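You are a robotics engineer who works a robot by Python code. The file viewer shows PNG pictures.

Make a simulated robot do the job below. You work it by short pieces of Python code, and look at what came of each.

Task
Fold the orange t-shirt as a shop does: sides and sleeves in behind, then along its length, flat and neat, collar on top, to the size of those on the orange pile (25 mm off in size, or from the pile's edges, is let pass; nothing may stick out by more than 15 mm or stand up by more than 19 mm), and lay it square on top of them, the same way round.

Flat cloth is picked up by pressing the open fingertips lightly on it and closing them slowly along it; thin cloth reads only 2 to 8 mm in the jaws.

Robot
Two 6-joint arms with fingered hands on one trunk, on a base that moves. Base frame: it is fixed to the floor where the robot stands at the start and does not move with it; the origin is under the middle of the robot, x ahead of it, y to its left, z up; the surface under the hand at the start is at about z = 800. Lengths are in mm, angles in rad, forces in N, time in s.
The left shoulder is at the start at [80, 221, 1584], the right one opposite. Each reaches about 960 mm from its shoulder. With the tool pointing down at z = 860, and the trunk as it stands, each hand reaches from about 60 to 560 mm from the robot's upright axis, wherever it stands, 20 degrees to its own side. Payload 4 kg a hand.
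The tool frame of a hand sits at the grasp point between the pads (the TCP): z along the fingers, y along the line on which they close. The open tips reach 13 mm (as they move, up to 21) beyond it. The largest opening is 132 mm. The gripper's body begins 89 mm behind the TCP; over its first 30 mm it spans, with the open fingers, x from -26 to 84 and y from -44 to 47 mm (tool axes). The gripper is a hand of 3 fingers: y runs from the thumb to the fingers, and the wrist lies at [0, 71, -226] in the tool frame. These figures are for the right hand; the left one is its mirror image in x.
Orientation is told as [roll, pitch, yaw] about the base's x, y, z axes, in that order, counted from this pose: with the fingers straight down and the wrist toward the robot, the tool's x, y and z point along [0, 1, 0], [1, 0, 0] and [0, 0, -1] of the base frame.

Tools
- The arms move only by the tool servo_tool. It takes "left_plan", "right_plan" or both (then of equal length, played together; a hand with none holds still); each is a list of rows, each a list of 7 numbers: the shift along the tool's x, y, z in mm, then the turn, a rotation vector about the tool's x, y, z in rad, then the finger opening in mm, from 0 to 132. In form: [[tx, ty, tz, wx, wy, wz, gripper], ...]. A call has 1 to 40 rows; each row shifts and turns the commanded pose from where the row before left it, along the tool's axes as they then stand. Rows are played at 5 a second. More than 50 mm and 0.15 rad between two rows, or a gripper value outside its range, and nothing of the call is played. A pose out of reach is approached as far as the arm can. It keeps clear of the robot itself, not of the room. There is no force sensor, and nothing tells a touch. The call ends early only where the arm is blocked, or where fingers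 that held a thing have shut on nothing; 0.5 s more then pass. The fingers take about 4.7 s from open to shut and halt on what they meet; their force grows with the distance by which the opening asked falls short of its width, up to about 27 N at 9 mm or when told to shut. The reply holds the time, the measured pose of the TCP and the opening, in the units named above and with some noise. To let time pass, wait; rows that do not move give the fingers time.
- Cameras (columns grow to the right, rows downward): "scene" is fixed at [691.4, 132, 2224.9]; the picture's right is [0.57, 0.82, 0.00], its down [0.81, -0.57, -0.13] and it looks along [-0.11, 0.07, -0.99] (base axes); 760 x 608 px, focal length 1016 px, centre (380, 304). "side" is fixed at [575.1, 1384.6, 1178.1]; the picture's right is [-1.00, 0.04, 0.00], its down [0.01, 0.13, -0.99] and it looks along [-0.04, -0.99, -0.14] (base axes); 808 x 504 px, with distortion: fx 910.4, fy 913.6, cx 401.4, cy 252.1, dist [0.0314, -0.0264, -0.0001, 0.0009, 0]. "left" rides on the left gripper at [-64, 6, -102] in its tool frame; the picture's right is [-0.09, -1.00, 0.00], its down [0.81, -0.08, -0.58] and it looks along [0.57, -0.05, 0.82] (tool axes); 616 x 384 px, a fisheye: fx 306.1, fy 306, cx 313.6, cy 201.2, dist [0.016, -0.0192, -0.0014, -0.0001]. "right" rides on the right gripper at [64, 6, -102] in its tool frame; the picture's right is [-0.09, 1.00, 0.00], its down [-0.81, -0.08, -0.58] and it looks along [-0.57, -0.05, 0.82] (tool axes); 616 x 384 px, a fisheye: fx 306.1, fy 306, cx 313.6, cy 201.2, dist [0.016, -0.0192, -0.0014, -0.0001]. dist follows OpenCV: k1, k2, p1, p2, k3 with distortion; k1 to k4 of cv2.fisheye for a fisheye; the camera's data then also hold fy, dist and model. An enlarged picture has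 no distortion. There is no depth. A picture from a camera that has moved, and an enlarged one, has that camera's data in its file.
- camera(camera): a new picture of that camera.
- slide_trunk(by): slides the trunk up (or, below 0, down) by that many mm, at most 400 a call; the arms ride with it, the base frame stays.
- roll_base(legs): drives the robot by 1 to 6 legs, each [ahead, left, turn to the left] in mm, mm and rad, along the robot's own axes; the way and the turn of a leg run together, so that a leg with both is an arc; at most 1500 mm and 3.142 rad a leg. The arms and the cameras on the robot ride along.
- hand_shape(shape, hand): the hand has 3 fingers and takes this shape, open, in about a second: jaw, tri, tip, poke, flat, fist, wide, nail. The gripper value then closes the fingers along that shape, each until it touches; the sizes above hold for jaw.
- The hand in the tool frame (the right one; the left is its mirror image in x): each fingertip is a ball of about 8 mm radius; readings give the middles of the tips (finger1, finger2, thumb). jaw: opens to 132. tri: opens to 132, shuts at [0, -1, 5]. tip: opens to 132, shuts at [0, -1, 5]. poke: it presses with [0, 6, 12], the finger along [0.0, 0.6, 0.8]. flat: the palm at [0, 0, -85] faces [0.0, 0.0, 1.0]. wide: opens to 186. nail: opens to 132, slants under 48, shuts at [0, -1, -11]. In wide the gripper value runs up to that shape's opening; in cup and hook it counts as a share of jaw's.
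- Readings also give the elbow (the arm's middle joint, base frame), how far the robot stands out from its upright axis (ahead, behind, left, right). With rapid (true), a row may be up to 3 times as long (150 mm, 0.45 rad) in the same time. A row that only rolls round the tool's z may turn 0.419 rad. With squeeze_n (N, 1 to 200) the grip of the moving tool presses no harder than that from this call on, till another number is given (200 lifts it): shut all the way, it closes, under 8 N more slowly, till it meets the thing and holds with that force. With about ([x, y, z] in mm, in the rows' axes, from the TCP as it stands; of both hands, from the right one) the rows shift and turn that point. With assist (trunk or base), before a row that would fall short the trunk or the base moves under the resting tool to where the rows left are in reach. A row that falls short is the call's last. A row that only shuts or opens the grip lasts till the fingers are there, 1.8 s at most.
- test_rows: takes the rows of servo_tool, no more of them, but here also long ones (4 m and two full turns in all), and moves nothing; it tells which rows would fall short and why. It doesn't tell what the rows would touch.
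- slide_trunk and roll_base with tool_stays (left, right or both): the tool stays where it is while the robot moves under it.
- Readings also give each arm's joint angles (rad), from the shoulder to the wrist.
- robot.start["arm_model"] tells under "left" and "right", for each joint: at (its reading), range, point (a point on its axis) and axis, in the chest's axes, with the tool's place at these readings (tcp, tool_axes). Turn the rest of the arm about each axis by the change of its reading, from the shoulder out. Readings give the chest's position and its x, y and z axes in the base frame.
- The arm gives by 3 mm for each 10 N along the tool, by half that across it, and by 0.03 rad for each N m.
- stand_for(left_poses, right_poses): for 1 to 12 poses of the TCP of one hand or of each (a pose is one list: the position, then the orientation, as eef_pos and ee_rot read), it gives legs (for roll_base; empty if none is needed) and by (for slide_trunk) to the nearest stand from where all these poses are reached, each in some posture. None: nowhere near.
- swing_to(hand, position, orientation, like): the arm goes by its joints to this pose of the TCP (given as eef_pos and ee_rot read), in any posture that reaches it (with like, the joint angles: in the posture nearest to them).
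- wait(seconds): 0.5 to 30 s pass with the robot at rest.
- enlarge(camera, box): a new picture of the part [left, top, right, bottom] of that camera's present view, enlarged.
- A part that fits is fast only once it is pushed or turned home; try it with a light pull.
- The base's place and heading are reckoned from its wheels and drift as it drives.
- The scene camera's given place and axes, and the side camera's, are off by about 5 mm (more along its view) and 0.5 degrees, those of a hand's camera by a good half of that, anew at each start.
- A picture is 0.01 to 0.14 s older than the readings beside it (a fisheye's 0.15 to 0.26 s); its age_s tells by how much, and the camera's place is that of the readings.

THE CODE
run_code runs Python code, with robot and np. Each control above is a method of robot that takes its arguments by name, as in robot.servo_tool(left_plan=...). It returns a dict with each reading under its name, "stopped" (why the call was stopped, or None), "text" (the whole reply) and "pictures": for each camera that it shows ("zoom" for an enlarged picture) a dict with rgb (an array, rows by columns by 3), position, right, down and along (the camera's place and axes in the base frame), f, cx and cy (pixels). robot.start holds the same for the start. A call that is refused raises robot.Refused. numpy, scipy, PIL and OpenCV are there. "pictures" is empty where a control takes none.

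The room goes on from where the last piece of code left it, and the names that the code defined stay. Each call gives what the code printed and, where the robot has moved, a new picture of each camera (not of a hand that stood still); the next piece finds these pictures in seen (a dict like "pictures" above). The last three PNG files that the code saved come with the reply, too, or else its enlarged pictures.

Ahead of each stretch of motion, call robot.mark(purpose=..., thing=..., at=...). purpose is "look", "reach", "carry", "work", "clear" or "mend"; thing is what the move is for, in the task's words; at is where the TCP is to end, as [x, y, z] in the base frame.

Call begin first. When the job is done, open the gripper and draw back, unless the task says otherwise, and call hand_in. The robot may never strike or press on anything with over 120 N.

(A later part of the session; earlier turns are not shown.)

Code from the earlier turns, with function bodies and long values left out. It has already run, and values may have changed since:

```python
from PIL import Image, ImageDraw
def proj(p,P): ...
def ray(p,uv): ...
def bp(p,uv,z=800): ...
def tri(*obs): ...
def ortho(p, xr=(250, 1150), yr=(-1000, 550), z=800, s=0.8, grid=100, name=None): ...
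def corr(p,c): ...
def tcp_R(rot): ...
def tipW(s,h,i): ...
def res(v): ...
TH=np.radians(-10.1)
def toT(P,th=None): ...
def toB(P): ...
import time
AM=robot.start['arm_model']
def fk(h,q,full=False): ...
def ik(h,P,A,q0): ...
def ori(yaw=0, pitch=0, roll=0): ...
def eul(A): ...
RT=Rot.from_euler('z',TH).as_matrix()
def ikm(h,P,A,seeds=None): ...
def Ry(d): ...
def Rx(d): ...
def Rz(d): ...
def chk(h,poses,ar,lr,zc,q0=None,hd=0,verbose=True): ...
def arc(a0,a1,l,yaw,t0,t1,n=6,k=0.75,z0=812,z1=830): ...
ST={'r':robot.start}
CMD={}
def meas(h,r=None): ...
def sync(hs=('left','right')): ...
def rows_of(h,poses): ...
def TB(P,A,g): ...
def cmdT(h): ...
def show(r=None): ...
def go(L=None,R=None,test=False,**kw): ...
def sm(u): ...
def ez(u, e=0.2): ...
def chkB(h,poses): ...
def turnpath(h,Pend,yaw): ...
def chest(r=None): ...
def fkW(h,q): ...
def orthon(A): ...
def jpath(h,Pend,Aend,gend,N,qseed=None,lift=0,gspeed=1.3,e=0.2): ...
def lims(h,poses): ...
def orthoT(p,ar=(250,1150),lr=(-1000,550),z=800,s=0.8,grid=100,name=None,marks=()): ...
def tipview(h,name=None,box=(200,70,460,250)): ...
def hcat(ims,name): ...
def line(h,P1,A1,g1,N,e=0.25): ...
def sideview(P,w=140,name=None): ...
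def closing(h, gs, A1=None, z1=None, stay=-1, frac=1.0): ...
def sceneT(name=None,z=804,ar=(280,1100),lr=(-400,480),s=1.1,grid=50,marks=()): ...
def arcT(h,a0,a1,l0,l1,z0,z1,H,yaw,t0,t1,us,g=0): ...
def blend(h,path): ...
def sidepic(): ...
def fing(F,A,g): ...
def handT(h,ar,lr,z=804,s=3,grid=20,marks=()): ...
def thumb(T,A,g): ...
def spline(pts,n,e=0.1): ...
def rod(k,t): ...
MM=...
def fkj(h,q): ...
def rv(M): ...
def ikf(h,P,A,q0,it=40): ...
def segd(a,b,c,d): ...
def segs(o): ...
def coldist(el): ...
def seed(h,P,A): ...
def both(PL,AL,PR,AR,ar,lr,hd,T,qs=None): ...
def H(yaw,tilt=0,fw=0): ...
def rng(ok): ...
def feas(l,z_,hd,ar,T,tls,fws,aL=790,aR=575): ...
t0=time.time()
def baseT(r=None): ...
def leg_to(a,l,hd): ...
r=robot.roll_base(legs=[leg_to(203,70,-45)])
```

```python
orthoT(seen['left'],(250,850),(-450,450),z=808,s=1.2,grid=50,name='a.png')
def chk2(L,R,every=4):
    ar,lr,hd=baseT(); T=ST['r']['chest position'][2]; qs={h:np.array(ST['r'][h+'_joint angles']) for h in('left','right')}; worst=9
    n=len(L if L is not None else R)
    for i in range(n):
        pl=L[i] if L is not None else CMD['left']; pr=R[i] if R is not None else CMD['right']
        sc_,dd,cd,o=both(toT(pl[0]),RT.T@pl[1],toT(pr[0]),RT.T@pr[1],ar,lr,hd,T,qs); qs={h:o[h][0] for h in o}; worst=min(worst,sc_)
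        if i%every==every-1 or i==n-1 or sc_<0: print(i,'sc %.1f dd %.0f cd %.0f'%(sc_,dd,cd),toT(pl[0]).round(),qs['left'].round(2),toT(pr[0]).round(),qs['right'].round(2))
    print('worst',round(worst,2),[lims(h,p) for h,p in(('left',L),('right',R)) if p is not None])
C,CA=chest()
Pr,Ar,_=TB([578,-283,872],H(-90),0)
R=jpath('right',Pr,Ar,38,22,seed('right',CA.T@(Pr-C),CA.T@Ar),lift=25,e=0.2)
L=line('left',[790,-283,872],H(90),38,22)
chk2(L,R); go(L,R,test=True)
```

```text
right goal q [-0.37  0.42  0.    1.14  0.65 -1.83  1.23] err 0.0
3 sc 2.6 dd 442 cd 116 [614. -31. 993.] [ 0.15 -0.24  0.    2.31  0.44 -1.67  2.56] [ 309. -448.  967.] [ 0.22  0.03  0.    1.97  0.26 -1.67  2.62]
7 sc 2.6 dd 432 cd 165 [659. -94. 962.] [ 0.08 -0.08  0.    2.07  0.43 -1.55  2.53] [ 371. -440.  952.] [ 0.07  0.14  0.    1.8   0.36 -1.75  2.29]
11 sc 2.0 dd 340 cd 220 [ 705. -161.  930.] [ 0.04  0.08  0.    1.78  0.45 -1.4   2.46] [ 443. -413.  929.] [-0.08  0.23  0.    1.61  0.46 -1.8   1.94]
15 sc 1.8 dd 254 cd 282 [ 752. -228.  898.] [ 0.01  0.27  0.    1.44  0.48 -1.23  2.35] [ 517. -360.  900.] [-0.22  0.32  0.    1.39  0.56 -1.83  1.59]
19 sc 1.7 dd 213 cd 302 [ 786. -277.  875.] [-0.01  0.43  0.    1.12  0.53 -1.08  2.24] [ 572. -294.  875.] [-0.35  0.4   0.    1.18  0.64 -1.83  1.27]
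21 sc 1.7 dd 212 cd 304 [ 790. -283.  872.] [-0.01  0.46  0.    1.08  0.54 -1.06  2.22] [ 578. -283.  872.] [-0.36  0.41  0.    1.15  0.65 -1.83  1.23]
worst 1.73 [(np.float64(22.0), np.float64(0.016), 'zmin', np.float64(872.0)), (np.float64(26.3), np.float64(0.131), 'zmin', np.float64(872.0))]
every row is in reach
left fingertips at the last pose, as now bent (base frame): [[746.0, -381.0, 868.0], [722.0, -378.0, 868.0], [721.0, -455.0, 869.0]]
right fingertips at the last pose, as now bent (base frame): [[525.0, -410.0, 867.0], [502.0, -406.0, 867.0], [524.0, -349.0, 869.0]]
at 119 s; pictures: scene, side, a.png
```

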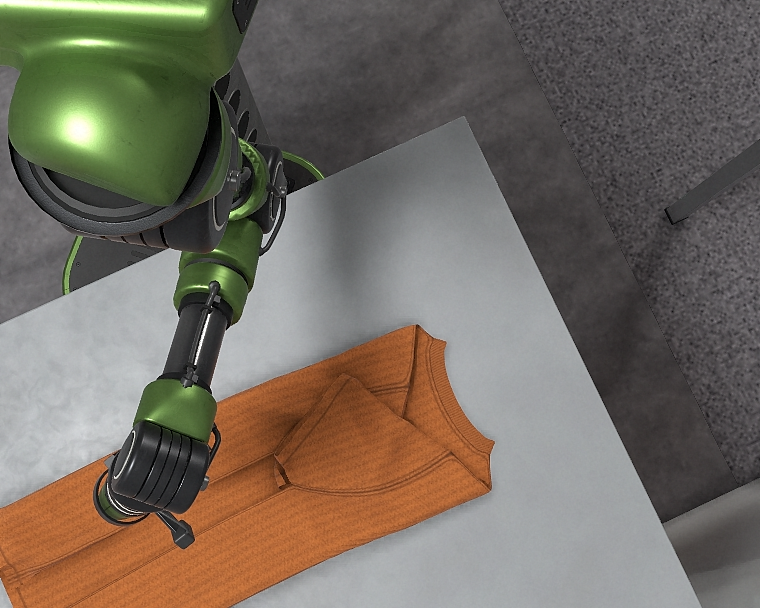

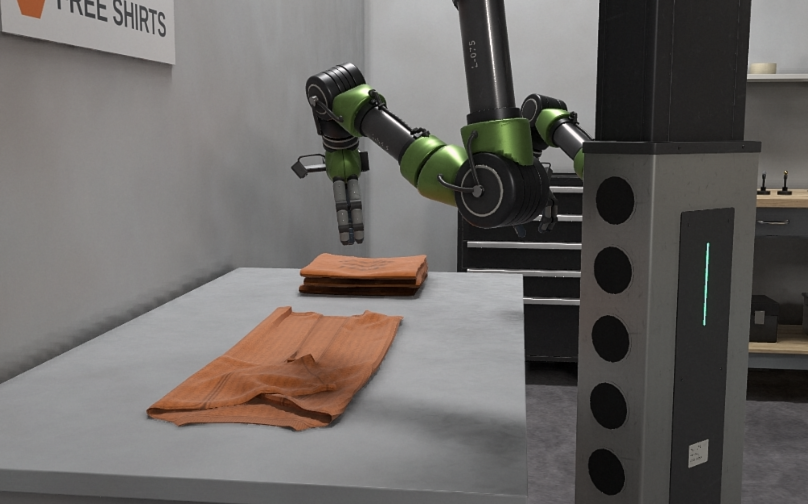

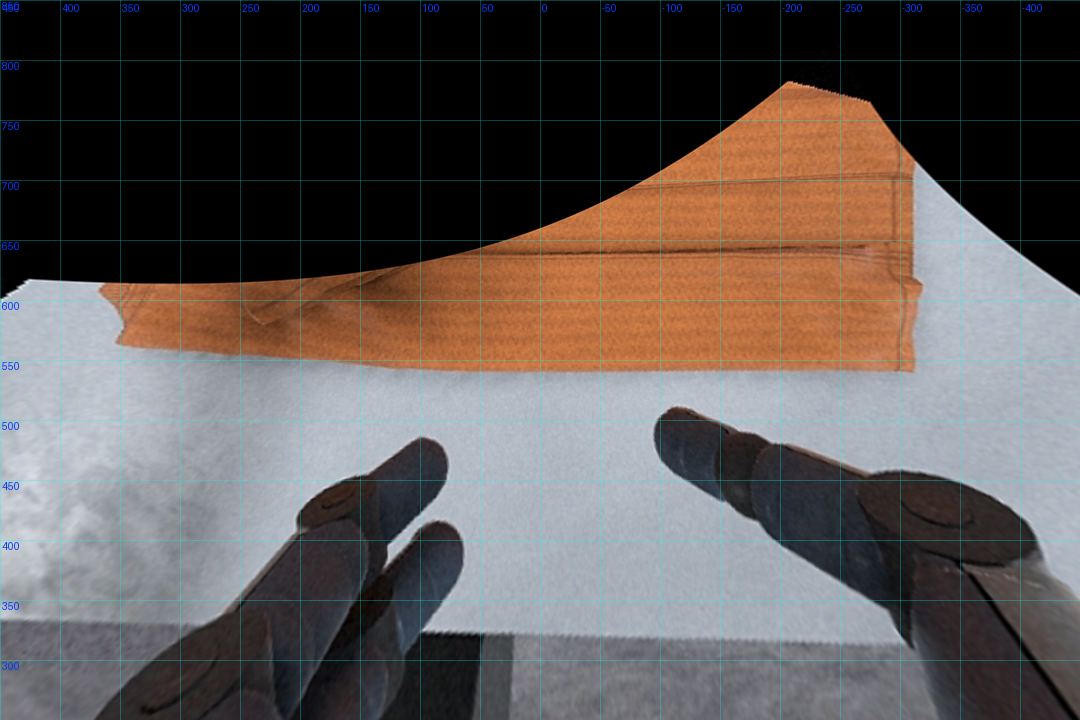

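```python
PD=dict(seen)
r=go(L,R)
hcat([handT('left',(500,860),(-400,-180),z=808,s=2.5),handT('right',(280,640),(-400,-180),z=808,s=2.5)],'a.png')
```

```text
t 124.4 stopped None base [212.3, 39.6, -0.967] chest [212.5, 34.5, 1466.8]
left T [ 789.2 -282.7  872.8] cmd [ 790. -283.  872.] rpy [ 0.1  0.  90.3] dA 0.006 g 38.9 tips [[-11.6, 26.9, 5.3], [11.1, 26.4, 5.1], [0.6, -28.3, 4.6]] q [-0.005, 0.436, 0.0, 1.121, 0.532, -1.077, 2.232]
right T [ 577.1 -282.1  873.2] cmd [ 578. -283.  872.] rpy [  0.    0.  -90.3] dA 0.005 g 36.6 tips [[11.7, 27.2, 4.7], [-11.5, 27.4, 5.7], [0.4, -28.1, 4.8]] q [-0.372, 0.391, 0.0, 1.19, 0.654, -1.84, 1.25]
at 124 s; pictures: scene, right, left, side, a.png
```

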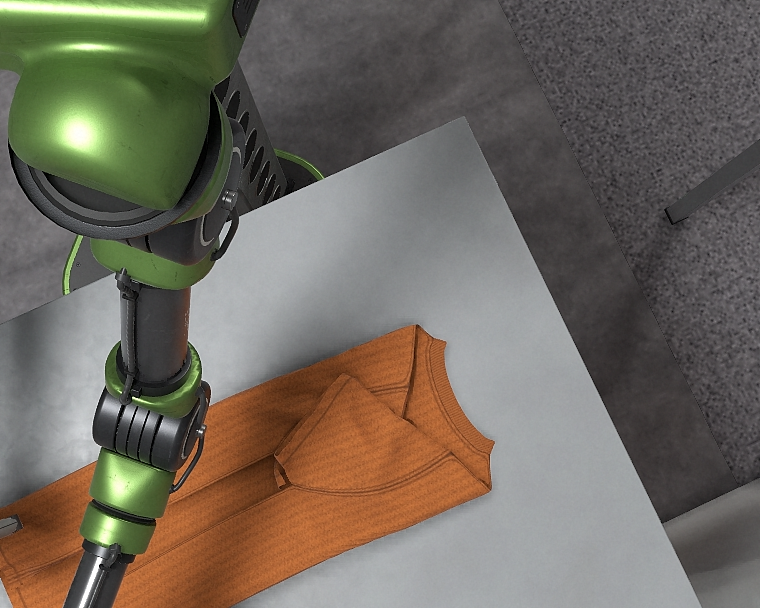

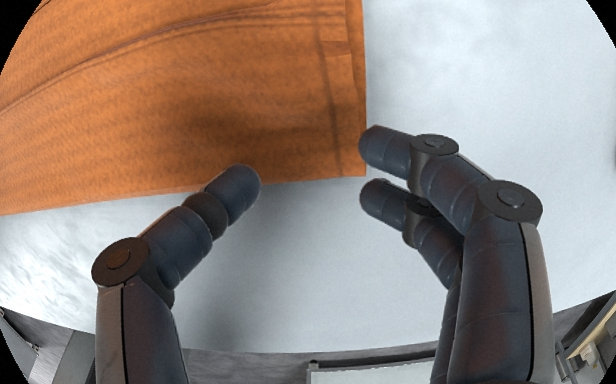

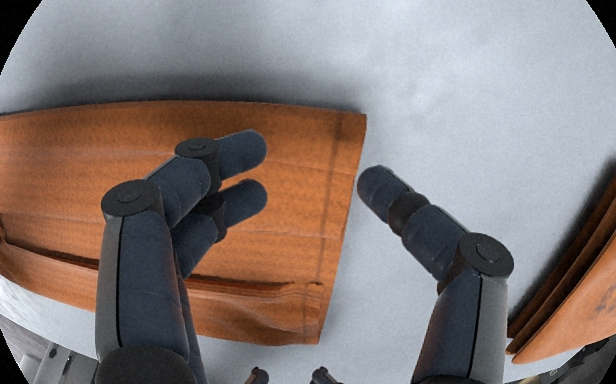

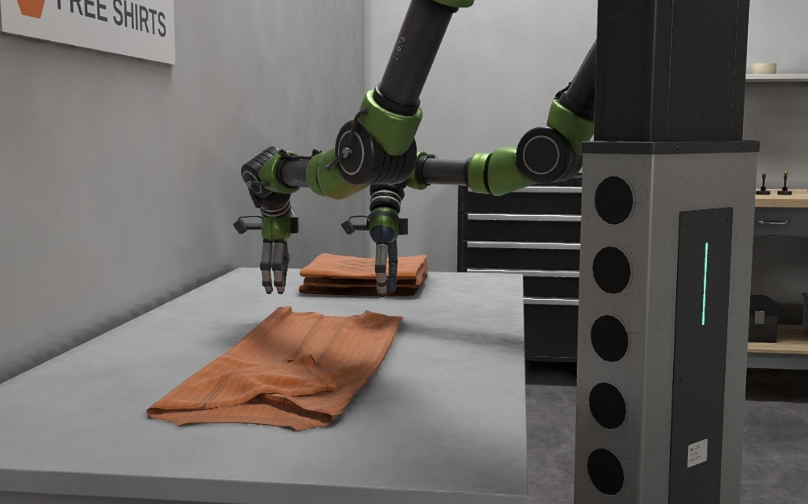

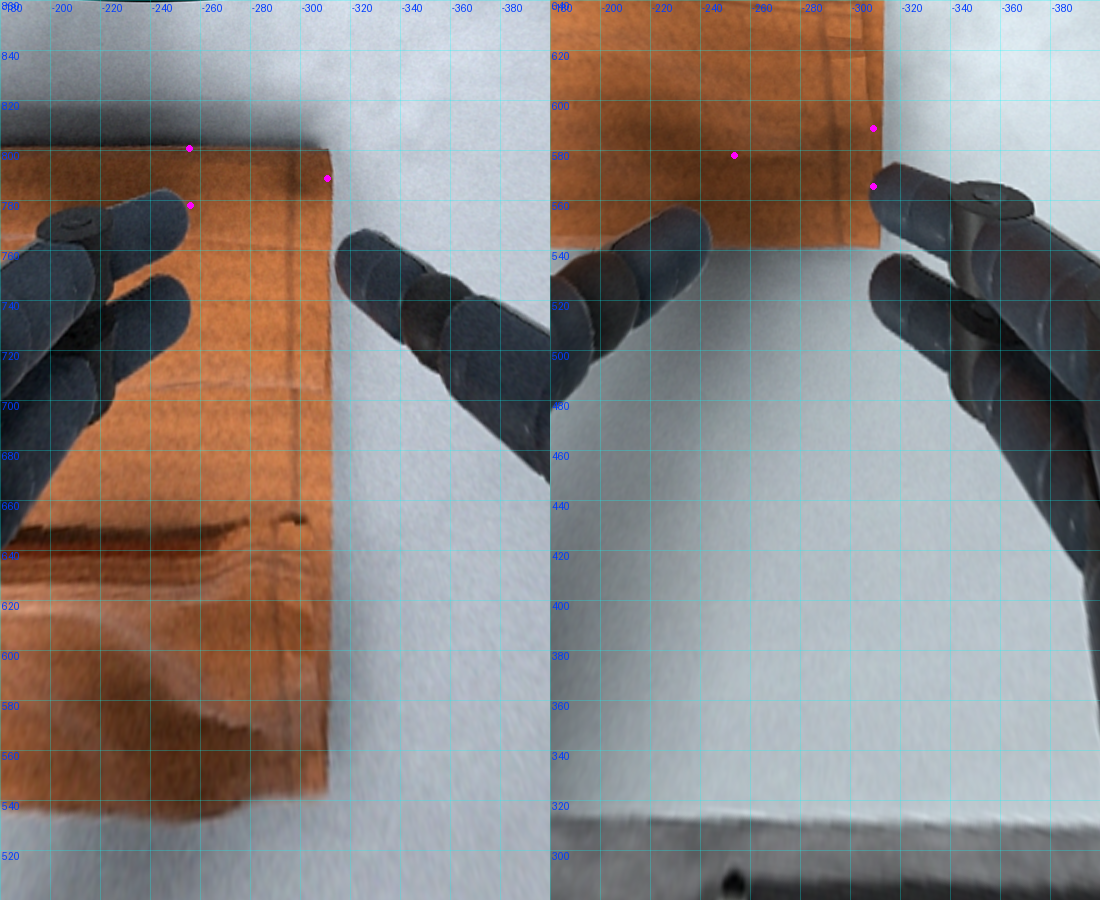

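```python
robot.mark(purpose='reach',thing='hem of the orange t-shirt',at=[float(x) for x in toB([776,-274,816])])
L=line('left',[777,-274,828],H(90),36,5)+[TB([777,-274,z],H(90),36) for z in(821,817,815)]
R=line('right',[572,-274,828],H(-90),36,5)+[TB([572,-274,z],H(-90),36) for z in(821,817,815)]
r=go(L,R)
zl,iml=tipview('left',box=(210,80,430,250)); zr,imr=tipview('right',box=(190,80,410,250)); hcat([iml,imr],'a.png')
zs,i1=sideview([675,-274,820],w=180)
d_=ImageDraw.Draw(i1)
for h in('left','right'):
    for i in range(3):
        u=proj(zs,tipW(ST['r'],h,i)); d_.ellipse([u[0]-3,u[1]-3,u[0]+3,u[1]+3],fill=(0,255,0))
i1.save('b.png')
```

```text
t 126.3 stopped None base [212.3, 39.6, -0.967] chest [211.2, 35.8, 1467.0]
left T [ 775.7 -273.7  818.6] cmd [ 777. -274.  815.] rpy [ 0.   0.1 90.3] dA 0.006 g 36.3 tips [[-11.9, 26.7, 4.5], [12.0, 26.4, 6.2], [0.0, -27.0, 3.5]] q [-0.01, 0.424, 0.0, 0.974, 0.583, -0.939, 2.138]
right T [ 571.2 -273.6  818.1] cmd [ 572. -274.  815.] rpy [  0.2  -0.2 -90.2] dA 0.006 g 35.1 tips [[12.0, 25.8, 4.9], [-12.5, 25.5, 4.3], [-0.7, -26.8, 4.5]] q [-0.382, 0.4, 0.0, 1.012, 0.635, -1.696, 1.152]
at 126 s; pictures: scene, right, left, side, a.png, b.png
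```

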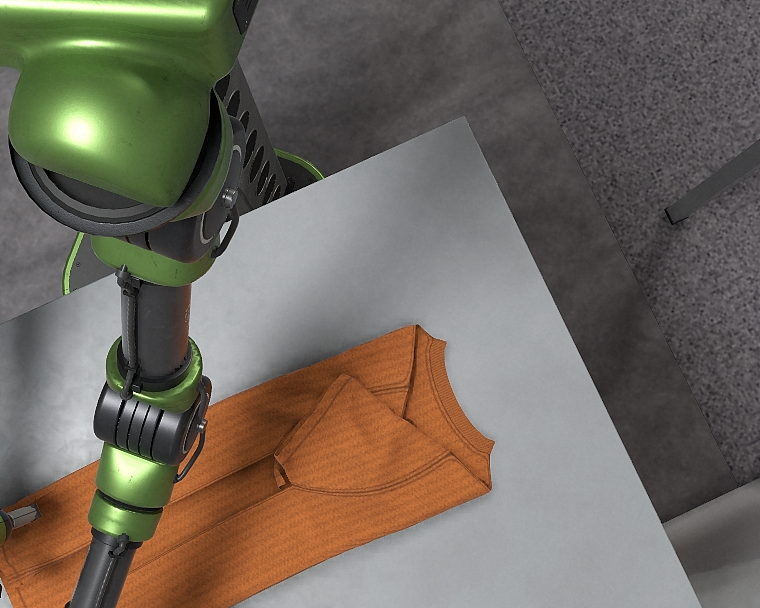

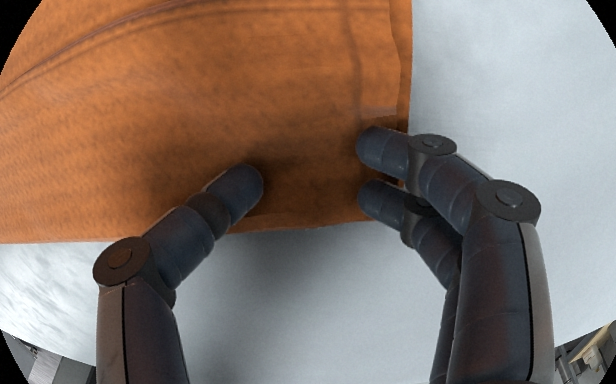

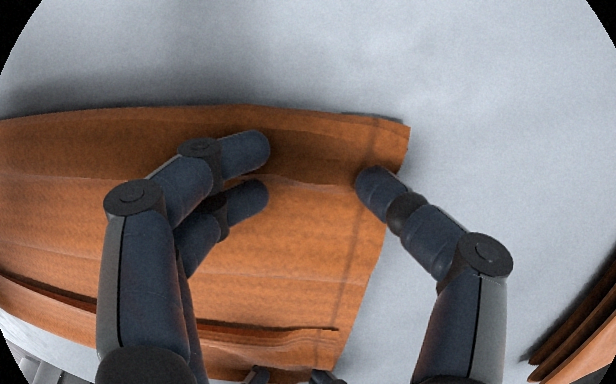

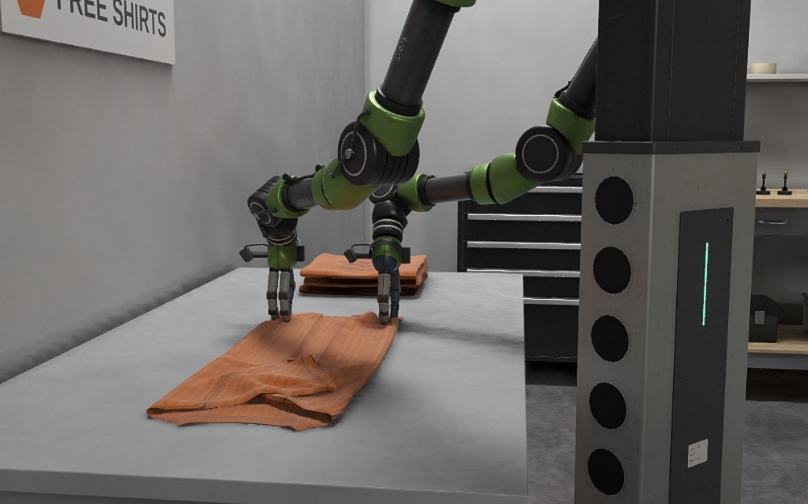

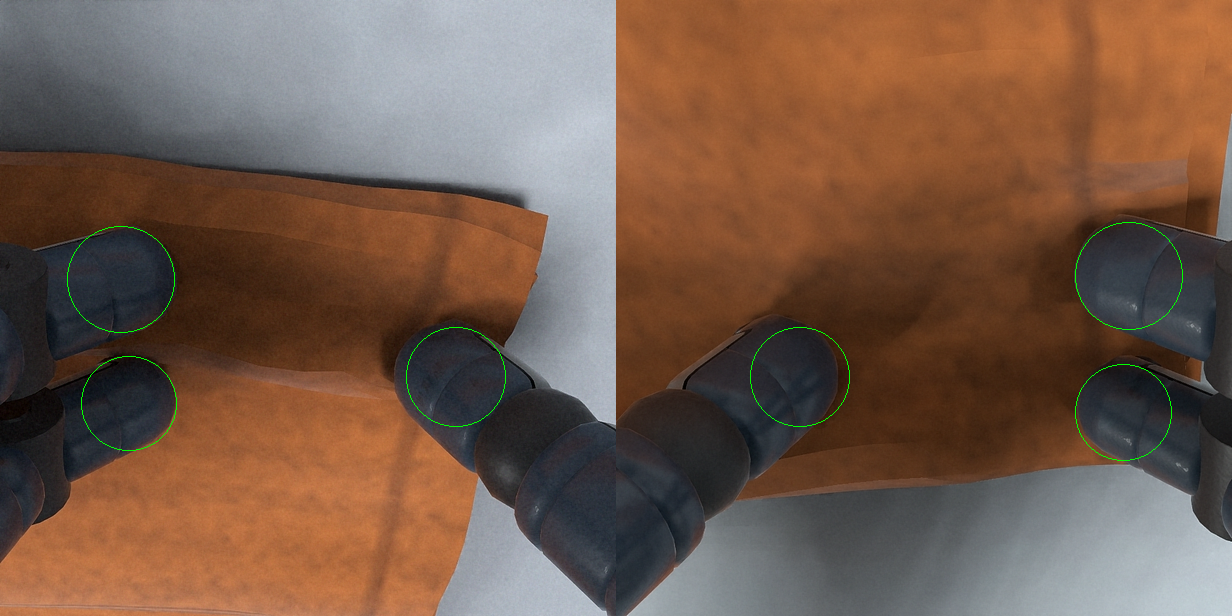

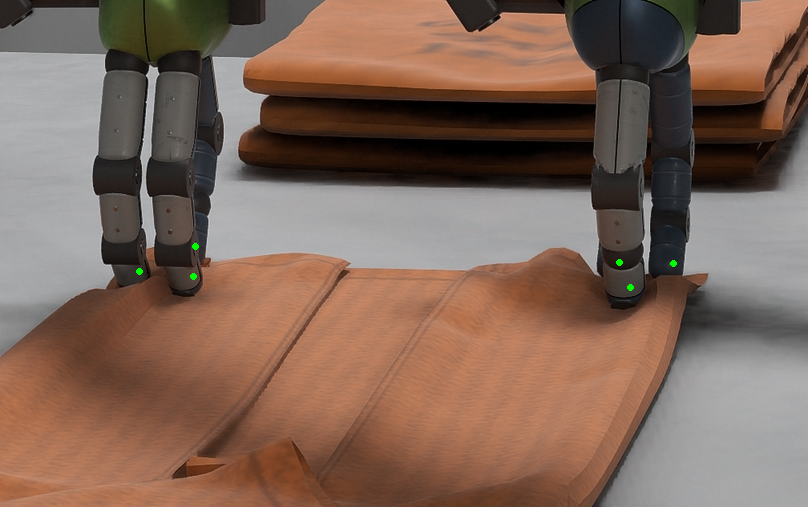

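```python
gs=[32,28,24,20,16,12,8,4,0,0,0]
r=go(closing('left',gs,None,815.5,stay=1,frac=0.8),closing('right',gs,None,815.5,stay=-1,frac=0.8),squeeze_n=7)
zl,iml=tipview('left',box=(210,80,430,250)); zr,imr=tipview('right',box=(190,80,410,250)); hcat([iml,imr],'a.png')
zs,i1=sideview([675,-274,820],w=180,name='b.png')
```

```text
t 129.3 stopped None base [212.3, 39.6, -0.967] chest [211.8, 35.2, 1466.8]
left T [ 776.3 -261.1  817.7] cmd [ 777.  -261.2  815.5] rpy [ 0.   0.  90.3] dA 0.005 g 13.7 tips [[-11.4, 12.4, 3.9], [12.4, 10.4, 3.9], [0.2, -11.5, 1.4]] q [0.007, 0.393, 0.0, 1.023, 0.583, -0.963, 2.133]
right T [ 571.  -261.   817.2] cmd [ 572.  -261.2  815.5] rpy [  0.1  -0.1 -90.3] dA 0.006 g 14.1 tips [[11.3, 12.0, 3.7], [-12.3, 12.4, 3.7], [-0.3, -11.5, 1.6]] q [-0.405, 0.382, 0.0, 1.038, 0.642, -1.691, 1.176]
at 129 s; pictures: scene, right, left, side, a.png, b.png
```

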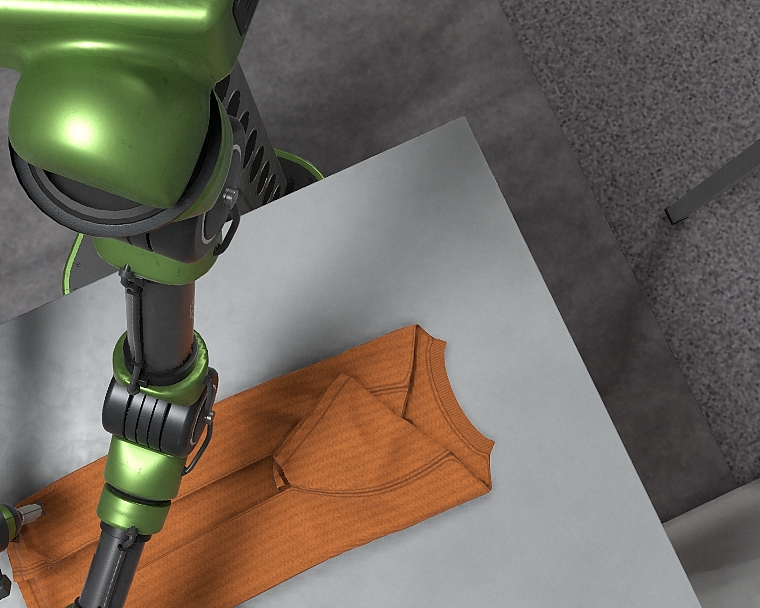

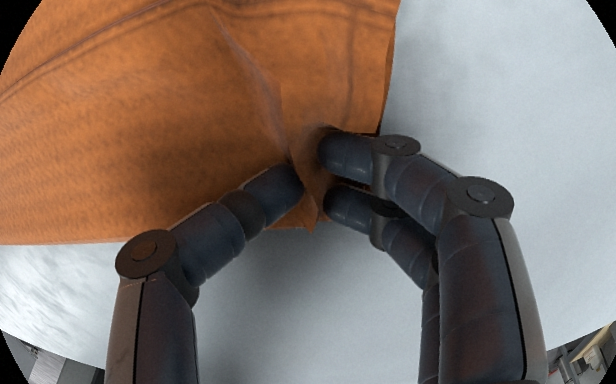

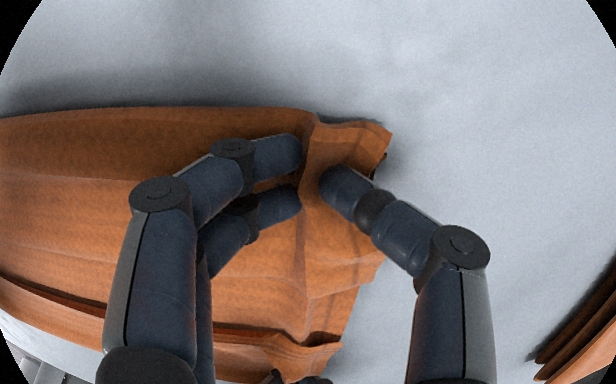

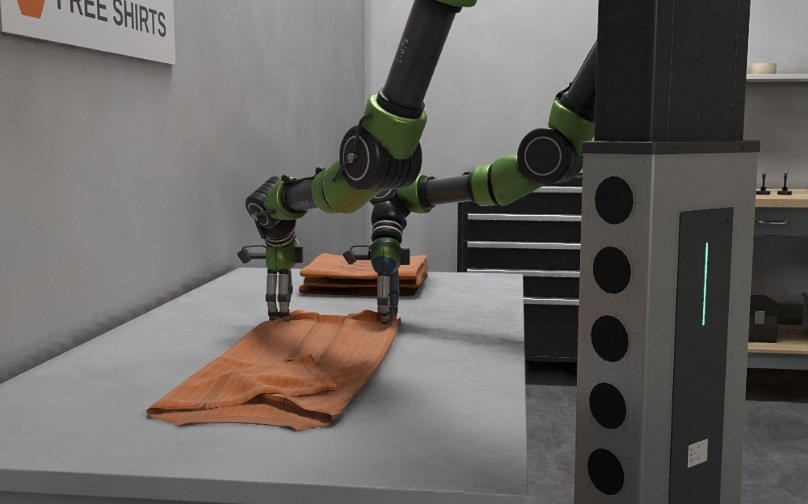

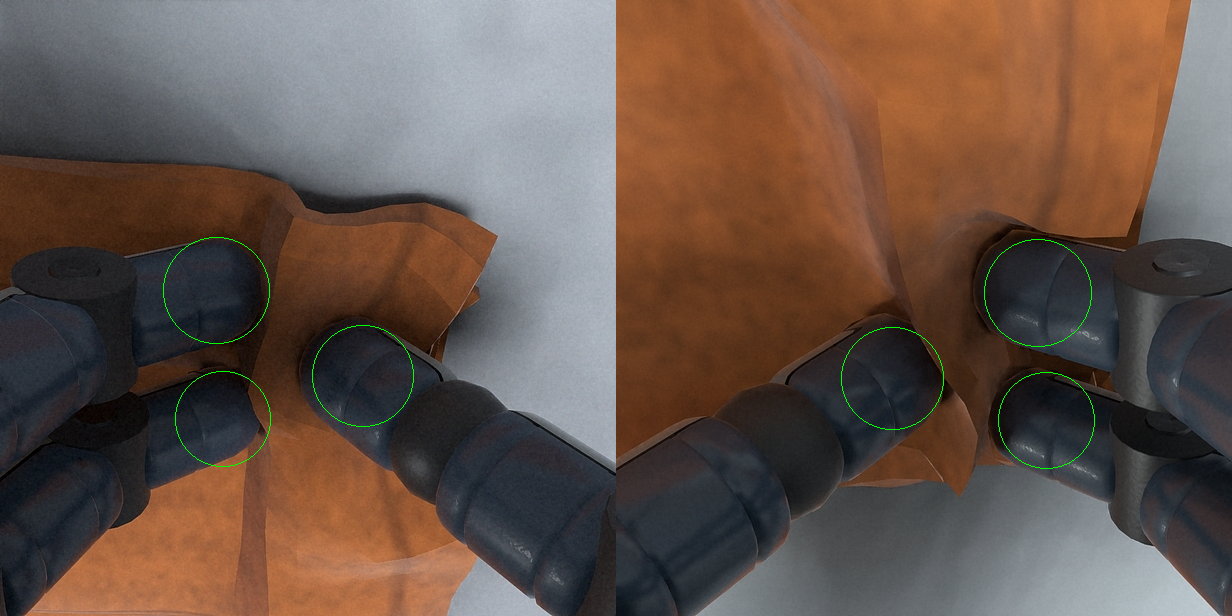

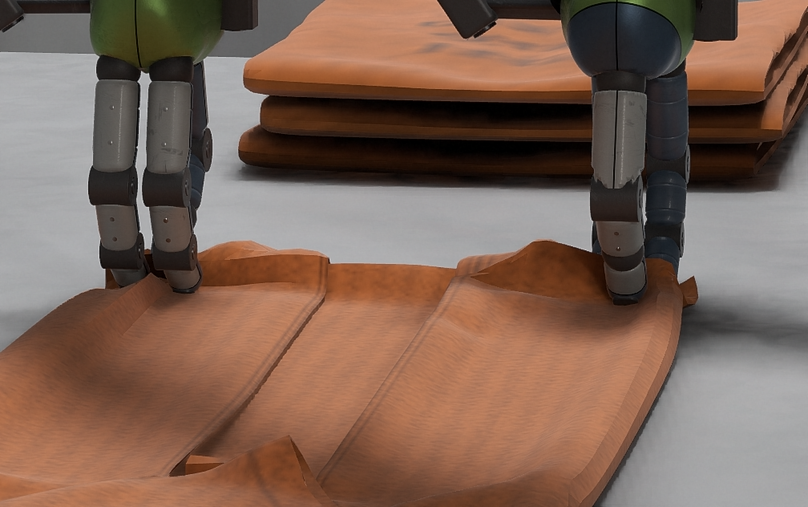

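```python
ar,lr,hd=baseT(); T=ST['r']['chest position'][2]
def table(pts,aL=777,aR=572):
    for l,z_ in pts:
        s_=f'{l} {z_}: '
        for tl in(0,15,30,40,50):
            f=[fw for fw in(0,5,10,15,20,25,30,35) if both([aL,l,z_],H(90,min(tl,30)),[aR,l,z_],H(-90,tl,fw),ar,lr,hd,T)[0]>0.35]
            s_+=f't{tl}:{f[0] if f else None} '
        print(s_)
table([(-290,860),(-340,910),(-400,960),(-460,1010),(-510,1040),(-545,1060),(-545,1090),(-450,1080),(-380,1080),(-330,1060),(-280,1010),(-220,950),(-160,890),(-110,840),(-80,835)])
```

```text
-290 860: t0:0 t15:0 t30:0 t40:0 t50:0 
-340 910: t0:0 t15:0 t30:0 t40:0 t50:0 
-400 960: t0:20 t15:5 t30:0 t40:0 t50:0 
-460 1010: t0:35 t15:20 t30:5 t40:0 t50:0 
-510 1040: t0:None t15:25 t30:10 t40:0 t50:0 
-545 1060: t0:None t15:None t30:15 t40:5 t50:0 
-545 1090: t0:None t15:35 t30:20 t40:10 t50:0 
-450 1080: t0:None t15:30 t30:20 t40:15 t50:5 
-380 1080: t0:None t15:30 t30:20 t40:15 t50:10 
-330 1060: t0:35 t15:25 t30:20 t40:15 t50:10 
-280 1010: t0:20 t15:15 t30:10 t40:5 t50:0 
-220 950: t0:0 t15:0 t30:0 t40:0 t50:5 
-160 890: t0:0 t15:0 t30:0 t40:0 t50:25 
-110 840: t0:0 t15:0 t30:0 t40:20 t50:None 
-80 835: t0:0 t15:0 t30:0 t40:30 t50:None
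at 129 s; pictures: none, as the robot has not moved
```

```python
robot.mark(purpose='work',thing='hem half of the orange t-shirt',at=[float(x) for x in toB([777,-545,1075])])
pts=[(-261.2,815.5),(-262,835),(-290,880),(-350,935),(-420,990),(-490,1038),(-545,1075)]
PP=spline(pts,26,e=0.18); L=[];R=[]
for p in PP:
    w=(p[1]-815.5)/(1075-815.5); tl=42*w; fw=8*float(sm((w-0.5)/0.5))
    L.append(TB([778,p[0],p[1]],H(90,tl*0.9),0)); R.append(TB([571,p[0],p[1]],H(-90,tl,fw),0))
chk2(L,R); go(L,R,test=True)
```

```text
3 sc 2.3 dd 207 cd 281 [ 778. -265.  846.] [ 0.02  0.36  0.    1.13  0.64 -1.    2.12] [ 571. -265.  846.] [-0.43  0.35  0.    1.18  0.58 -1.75  1.25]
7 sc 1.4 dd 207 cd 283 [ 778. -313.  903.] [-0.    0.38  0.    1.22  0.73 -0.99  2.15] [ 571. -313.  903.] [-0.41  0.35  0.    1.36  0.44 -1.86  1.28]
11 sc 0.6 dd 207 cd 298 [ 778. -369.  951.] [-0.04  0.45  0.    1.2   0.8  -0.94  2.16] [ 571. -369.  951.] [-0.36  0.39  0.    1.44  0.31 -1.95  1.24]
15 sc 0.3 dd 211 cd 312 [ 778. -428.  996.] [-0.09  0.54  0.    1.13  0.89 -0.86  2.14] [ 571. -428.  996.] [-0.3   0.42  0.    1.51  0.21 -1.97  1.16]
19 sc 0.5 dd 216 cd 329 [ 778. -489. 1037.] [-0.13  0.66  0.    1.    0.99 -0.75  2.07] [ 571. -489. 1037.] [-0.23  0.46  0.    1.55  0.13 -1.95  1.06]
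23 sc 0.8 dd 218 cd 348 [ 778. -538. 1071.] [-0.17  0.79  0.    0.83  1.14 -0.66  1.95] [ 571. -538. 1071.] [-0.18  0.51  0.    1.54  0.06 -1.93  0.99]
25 sc 0.8 dd 217 cd 351 [ 778. -545. 1075.] [-0.17  0.8   0.    0.8   1.16 -0.65  1.92] [ 571. -545. 1075.] [-0.18  0.52  0.    1.53  0.05 -1.92  0.98]
worst 0.32 [(np.float64(19.2), np.float64(0.039), 'zmin', np.float64(818.0)), (np.float64(19.2), np.float64(0.043), 'zmin', np.float64(818.0))]
every row is in reach
left fingertips at the last pose, as now bent (base frame): [[682.0, -668.0, 1065.0], [658.0, -664.0, 1066.0], [667.0, -682.0, 1081.0]]
right fingertips at the last pose, as now bent (base frame): [[475.0, -649.0, 1082.0], [451.0, -645.0, 1079.0], [468.0, -629.0, 1067.0]]
at 129 s; pictures: scene, side
```

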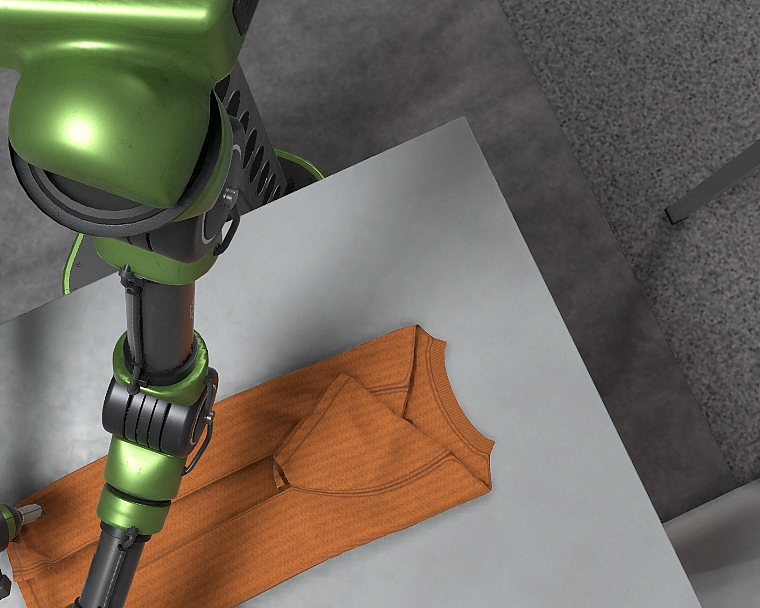

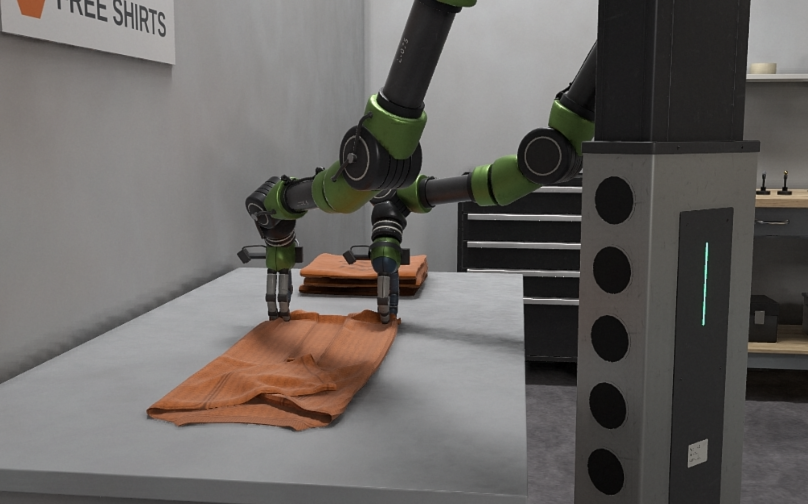

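```python
r=go(L,R)
zs,i1=sideview([675,-200,920],w=420,name='a.png')
sceneT('b.png',ar=(450,950),lr=(-320,330),s=1.4)
```

```text
t 135.6 stopped None base [212.3, 39.6, -0.967] chest [212.3, 33.2, 1466.8]
left T [ 777.3 -544.7 1075.7] cmd [ 778. -545. 1075.] rpy [-0.1 37.6 90.2] dA 0.006 g 3.7 tips [[-11.9, 8.8, 5.2], [11.6, 8.2, 3.5], [-0.2, -7.6, 3.4]] q [-0.173, 0.771, 0.0, 0.88, 1.107, -0.665, 1.99]
right T [ 570.2 -545.  1075.5] cmd [ 571. -545. 1075.] rpy [ 10.6 -41.6 -96.9] dA 0.004 g 10.0 tips [[11.7, 9.2, 3.4], [-12.4, 8.8, 4.0], [0.1, -9.8, 2.8]] q [-0.185, 0.511, 0.0, 1.566, 0.052, -1.939, 0.984]
at 136 s; pictures: scene, right, left, side, a.png, b.png
```

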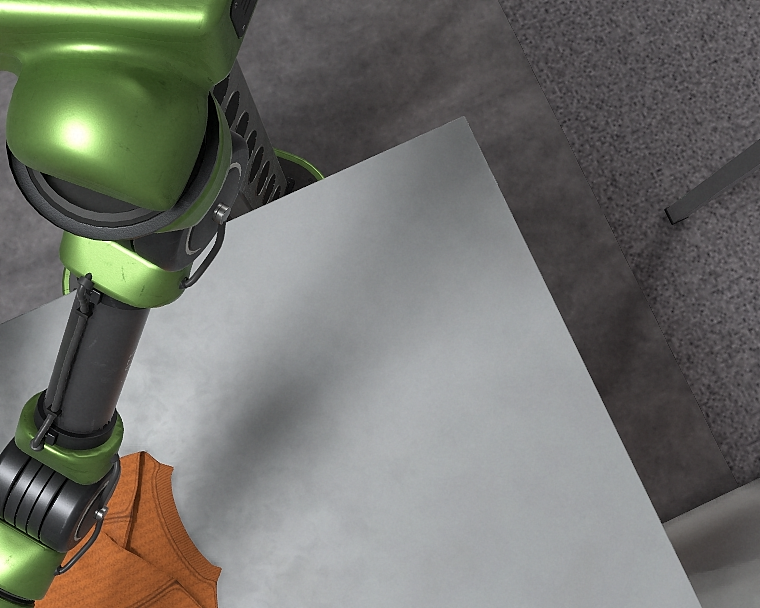

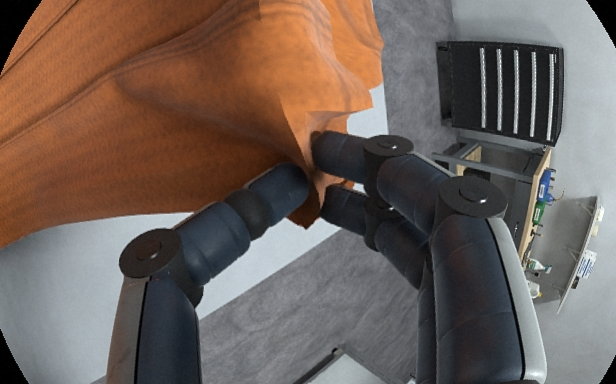

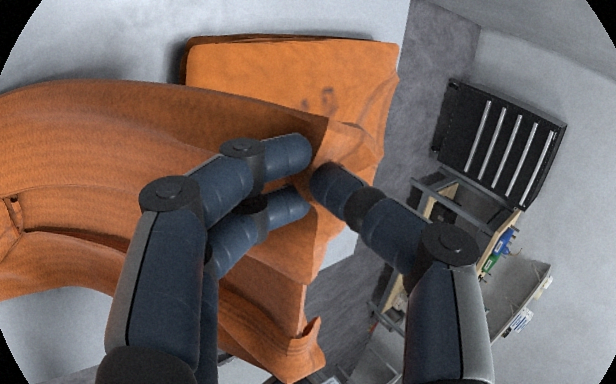

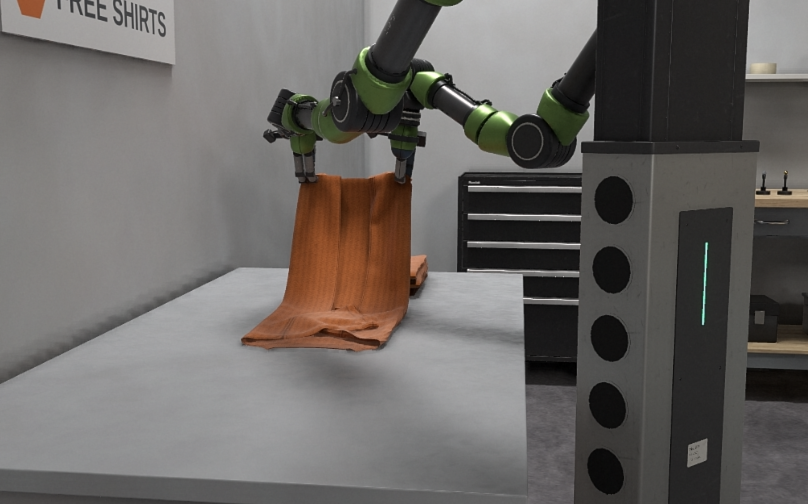

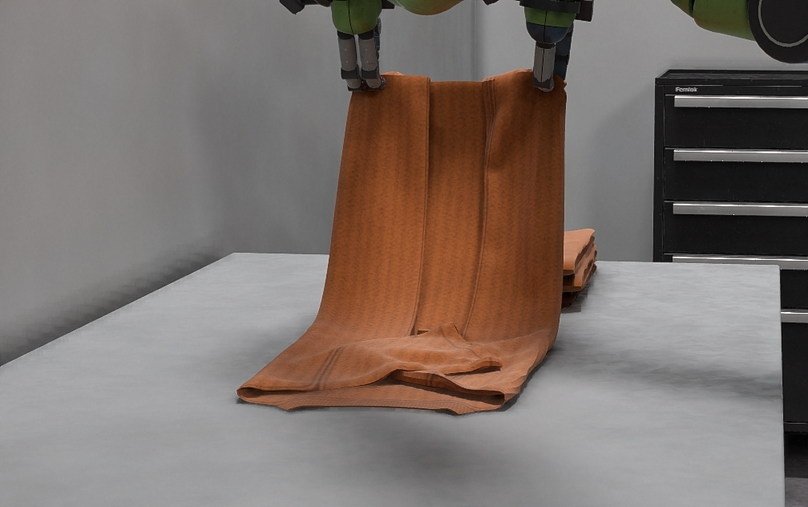

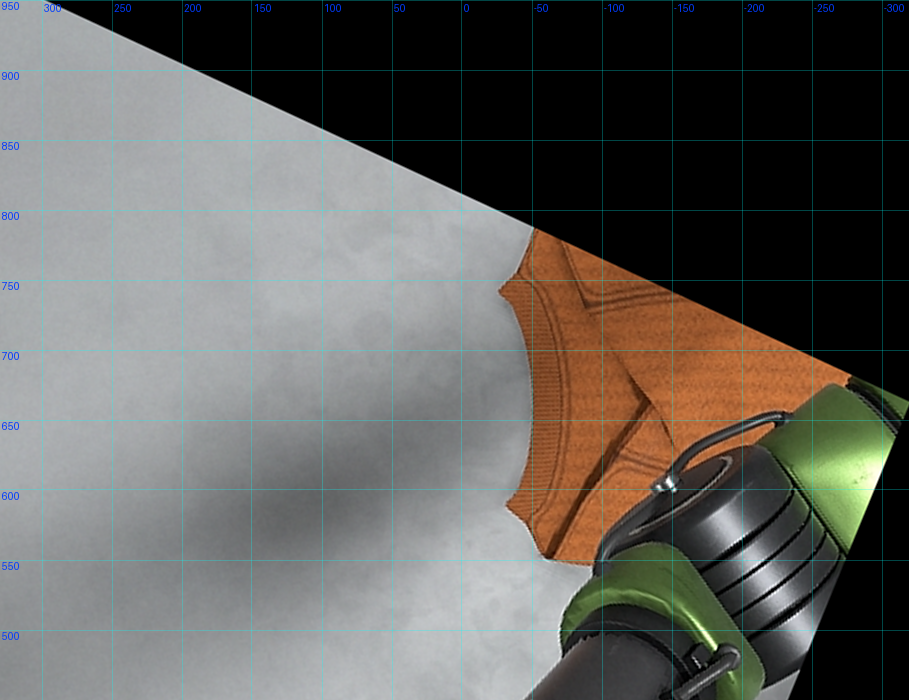

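```python
PE=dict(seen)
z1=robot.enlarge(camera='left',box=[165,15,415,150])['pictures']['zoom']; z2=robot.enlarge(camera='left',box=[320,20,430,130])['pictures']['zoom']
hcat([Image.fromarray(z1['rgb']),Image.fromarray(z2['rgb'])],'a.png')
orthoT(z1,(600,880),(-960,-500),z=855,s=2.5,grid=20,name='b.png')
zs,i1=sideview([560,-730,830],w=134,name='c.png')
print(toT(z1['position']))
```

```text
[ 841.2974 -477.0573 1153.8   ]
at 136 s; pictures: a.png, b.png, c.png
```

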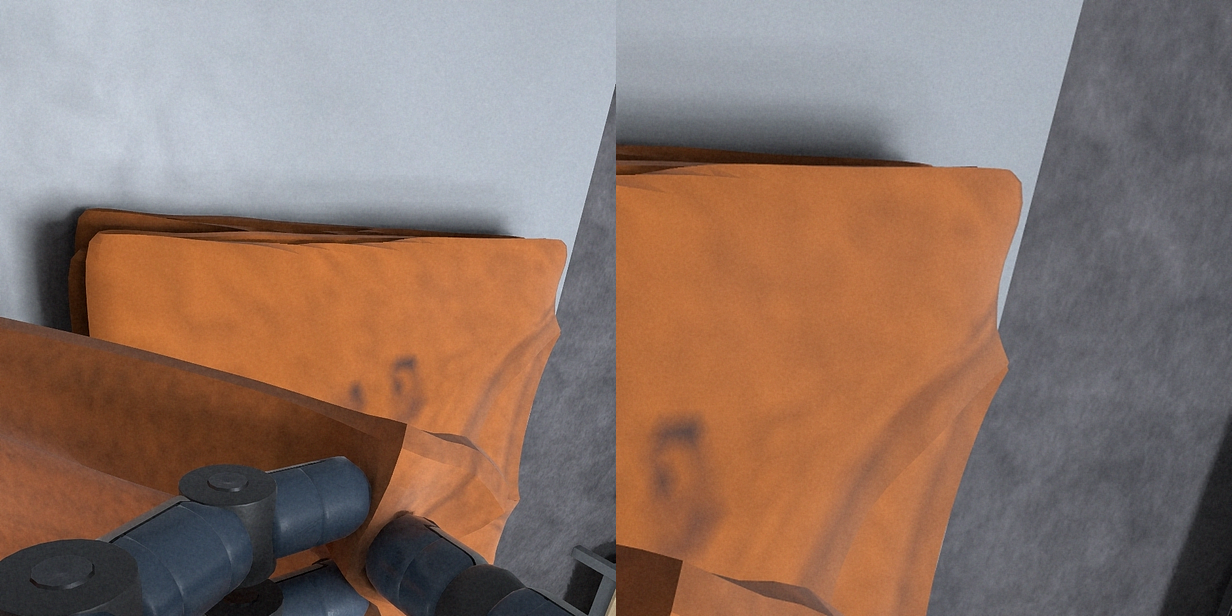

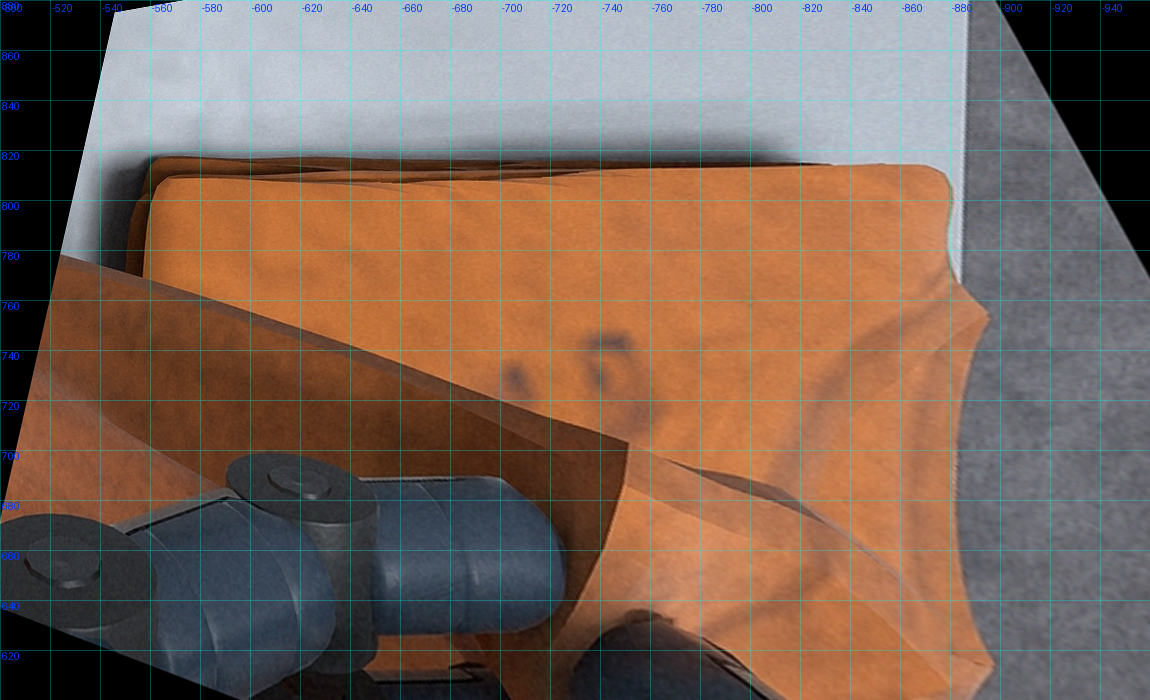

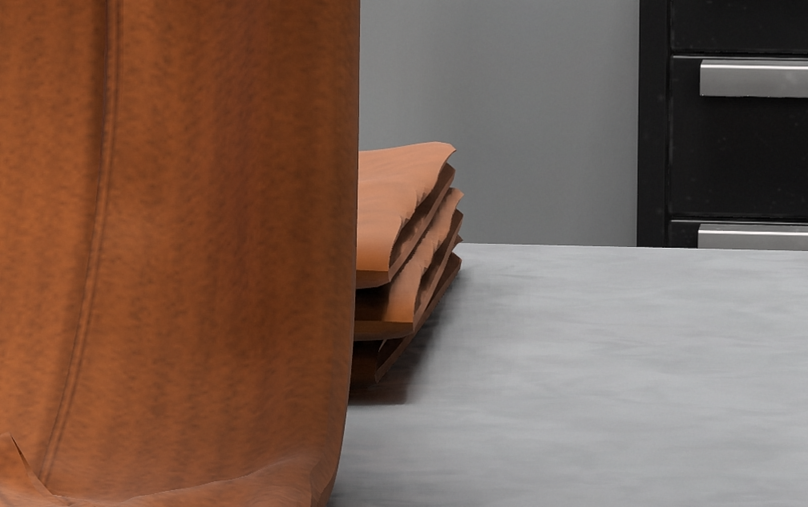

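```python
robot.mark(purpose='work',thing='hem half of the orange t-shirt',at=[float(x) for x in toB([779,-108,840])])
pts=[(-545,1075),(-480,1074),(-410,1062),(-335,1033),(-262,983),(-205,932),(-172,900)]
PP=spline(pts,26,e=0.18); L=[];R=[]
for i,p in enumerate(PP):
    w=(p[0]+545)/(545-172); tl=42-4*w; fw=float(np.interp(p[0],[-545,-460,-340,-260,-200],[8,13,13,6,0]))
    L.append(TB([778+2*w,p[0],p[1]],H(90,37.8),0)); R.append(TB([571+2*w,p[0],p[1]],H(-90,tl,fw),0))
chk2(L,R)
tr=robot.test_rows(left_plan=rows_of('left',L),right_plan=rows_of('right',R))['text']; print(tr)
if tr.startswith('every row is in reach'):
    r=go(L,R)
    zs,i1=sideview([675,-150,850],w=300,name='a.png')
    hcat([handT('left',(480,880),(-450,50),z=812,s=1.4,grid=50),handT('right',(400,800),(-450,50),z=812,s=1.4,grid=50)],'b.png')
```

```text
3 sc 0.7 dd 220 cd 330 [ 778. -511. 1075.] [-0.14  0.69  0.    1.01  1.08 -0.72  2.04] [ 571. -511. 1075.] [-0.22  0.46  0.    1.64  0.07 -1.93  1.04]
7 sc 0.8 dd 224 cd 284 [ 779. -432. 1067.] [-0.06  0.49  0.    1.33  1.04 -0.85  2.12] [ 572. -432. 1067.] [-0.34  0.34  0.    1.8   0.09 -1.93  1.17]
11 sc 1.2 dd 224 cd 246 [ 779. -356. 1043.] [ 0.05  0.33  0.    1.51  1.09 -0.95  2.08] [ 572. -356. 1043.] [-0.5   0.25  0.    1.86  0.07 -1.89  1.3 ]
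15 sc 1.4 dd 218 cd 227 [ 779. -287. 1002.] [ 0.16  0.19  0.    1.57  1.19 -1.02  1.95] [ 572. -287. 1002.] [-0.65  0.22  0.    1.78  0.04 -1.86  1.44]
19 sc 2.0 dd 209 cd 219 [ 780. -225.  951.] [ 0.28  0.1   0.    1.54  1.29 -1.09  1.77] [ 573. -225.  951.] [-0.78  0.23  0.    1.62  0.03 -1.81  1.57]
23 sc 1.7 dd 192 cd 215 [ 780. -178.  906.] [ 0.38  0.06  0.    1.46  1.36 -1.16  1.61] [ 573. -178.  906.] [-0.88  0.25  0.    1.46  0.04 -1.72  1.66]
25 sc 1.6 dd 190 cd 214 [ 780. -172.  900.] [ 0.4   0.05  0.    1.45  1.37 -1.17  1.59] [ 573. -172.  900.] [-0.89  0.25  0.    1.45  0.04 -1.7   1.68]
worst 0.73 [(np.float64(20.1), np.float64(0.0), 'zmin', np.float64(900.0)), (np.float64(20.1), np.float64(0.027), 'zmin', np.float64(900.0))]
every row is in reach
left fingertips at the last pose, as now bent (base frame): [[750.0, -304.0, 891.0], [726.0, -300.0, 893.0], [736.0, -313.0, 903.0]]
right fingertips at the last pose, as now bent (base frame): [[543.0, -281.0, 903.0], [520.0, -276.0, 903.0], [534.0, -263.0, 894.0]]
t 141.9 stopped None base [212.3, 39.6, -0.967] chest [212.2, 36.3, 1466.8]
left T [ 779.3 -171.8  900.6] cmd [ 780. -172.  900.] rpy [-0.1 37.7 89.8] dA 0.003 g 3.7 tips [[-12.9, 8.7, 3.4], [12.1, 6.8, 3.5], [-0.2, -7.6, 3.4]] q [0.403, 0.044, 0.0, 1.471, 1.363, -1.182, 1.595]
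right T [ 572.3 -171.1  901. ] cmd [ 573. -172.  900.] rpy [  0. -38. -90.] dA 0.000 g 10.0 tips [[11.7, 9.2, 3.4], [-12.4, 8.8, 4.0], [0.1, -9.8, 2.8]] q [-0.899, 0.251, 0.0, 1.459, 0.035, -1.705, 1.682]
at 142 s; pictures: scene, right, left, side, a.png, b.png
```

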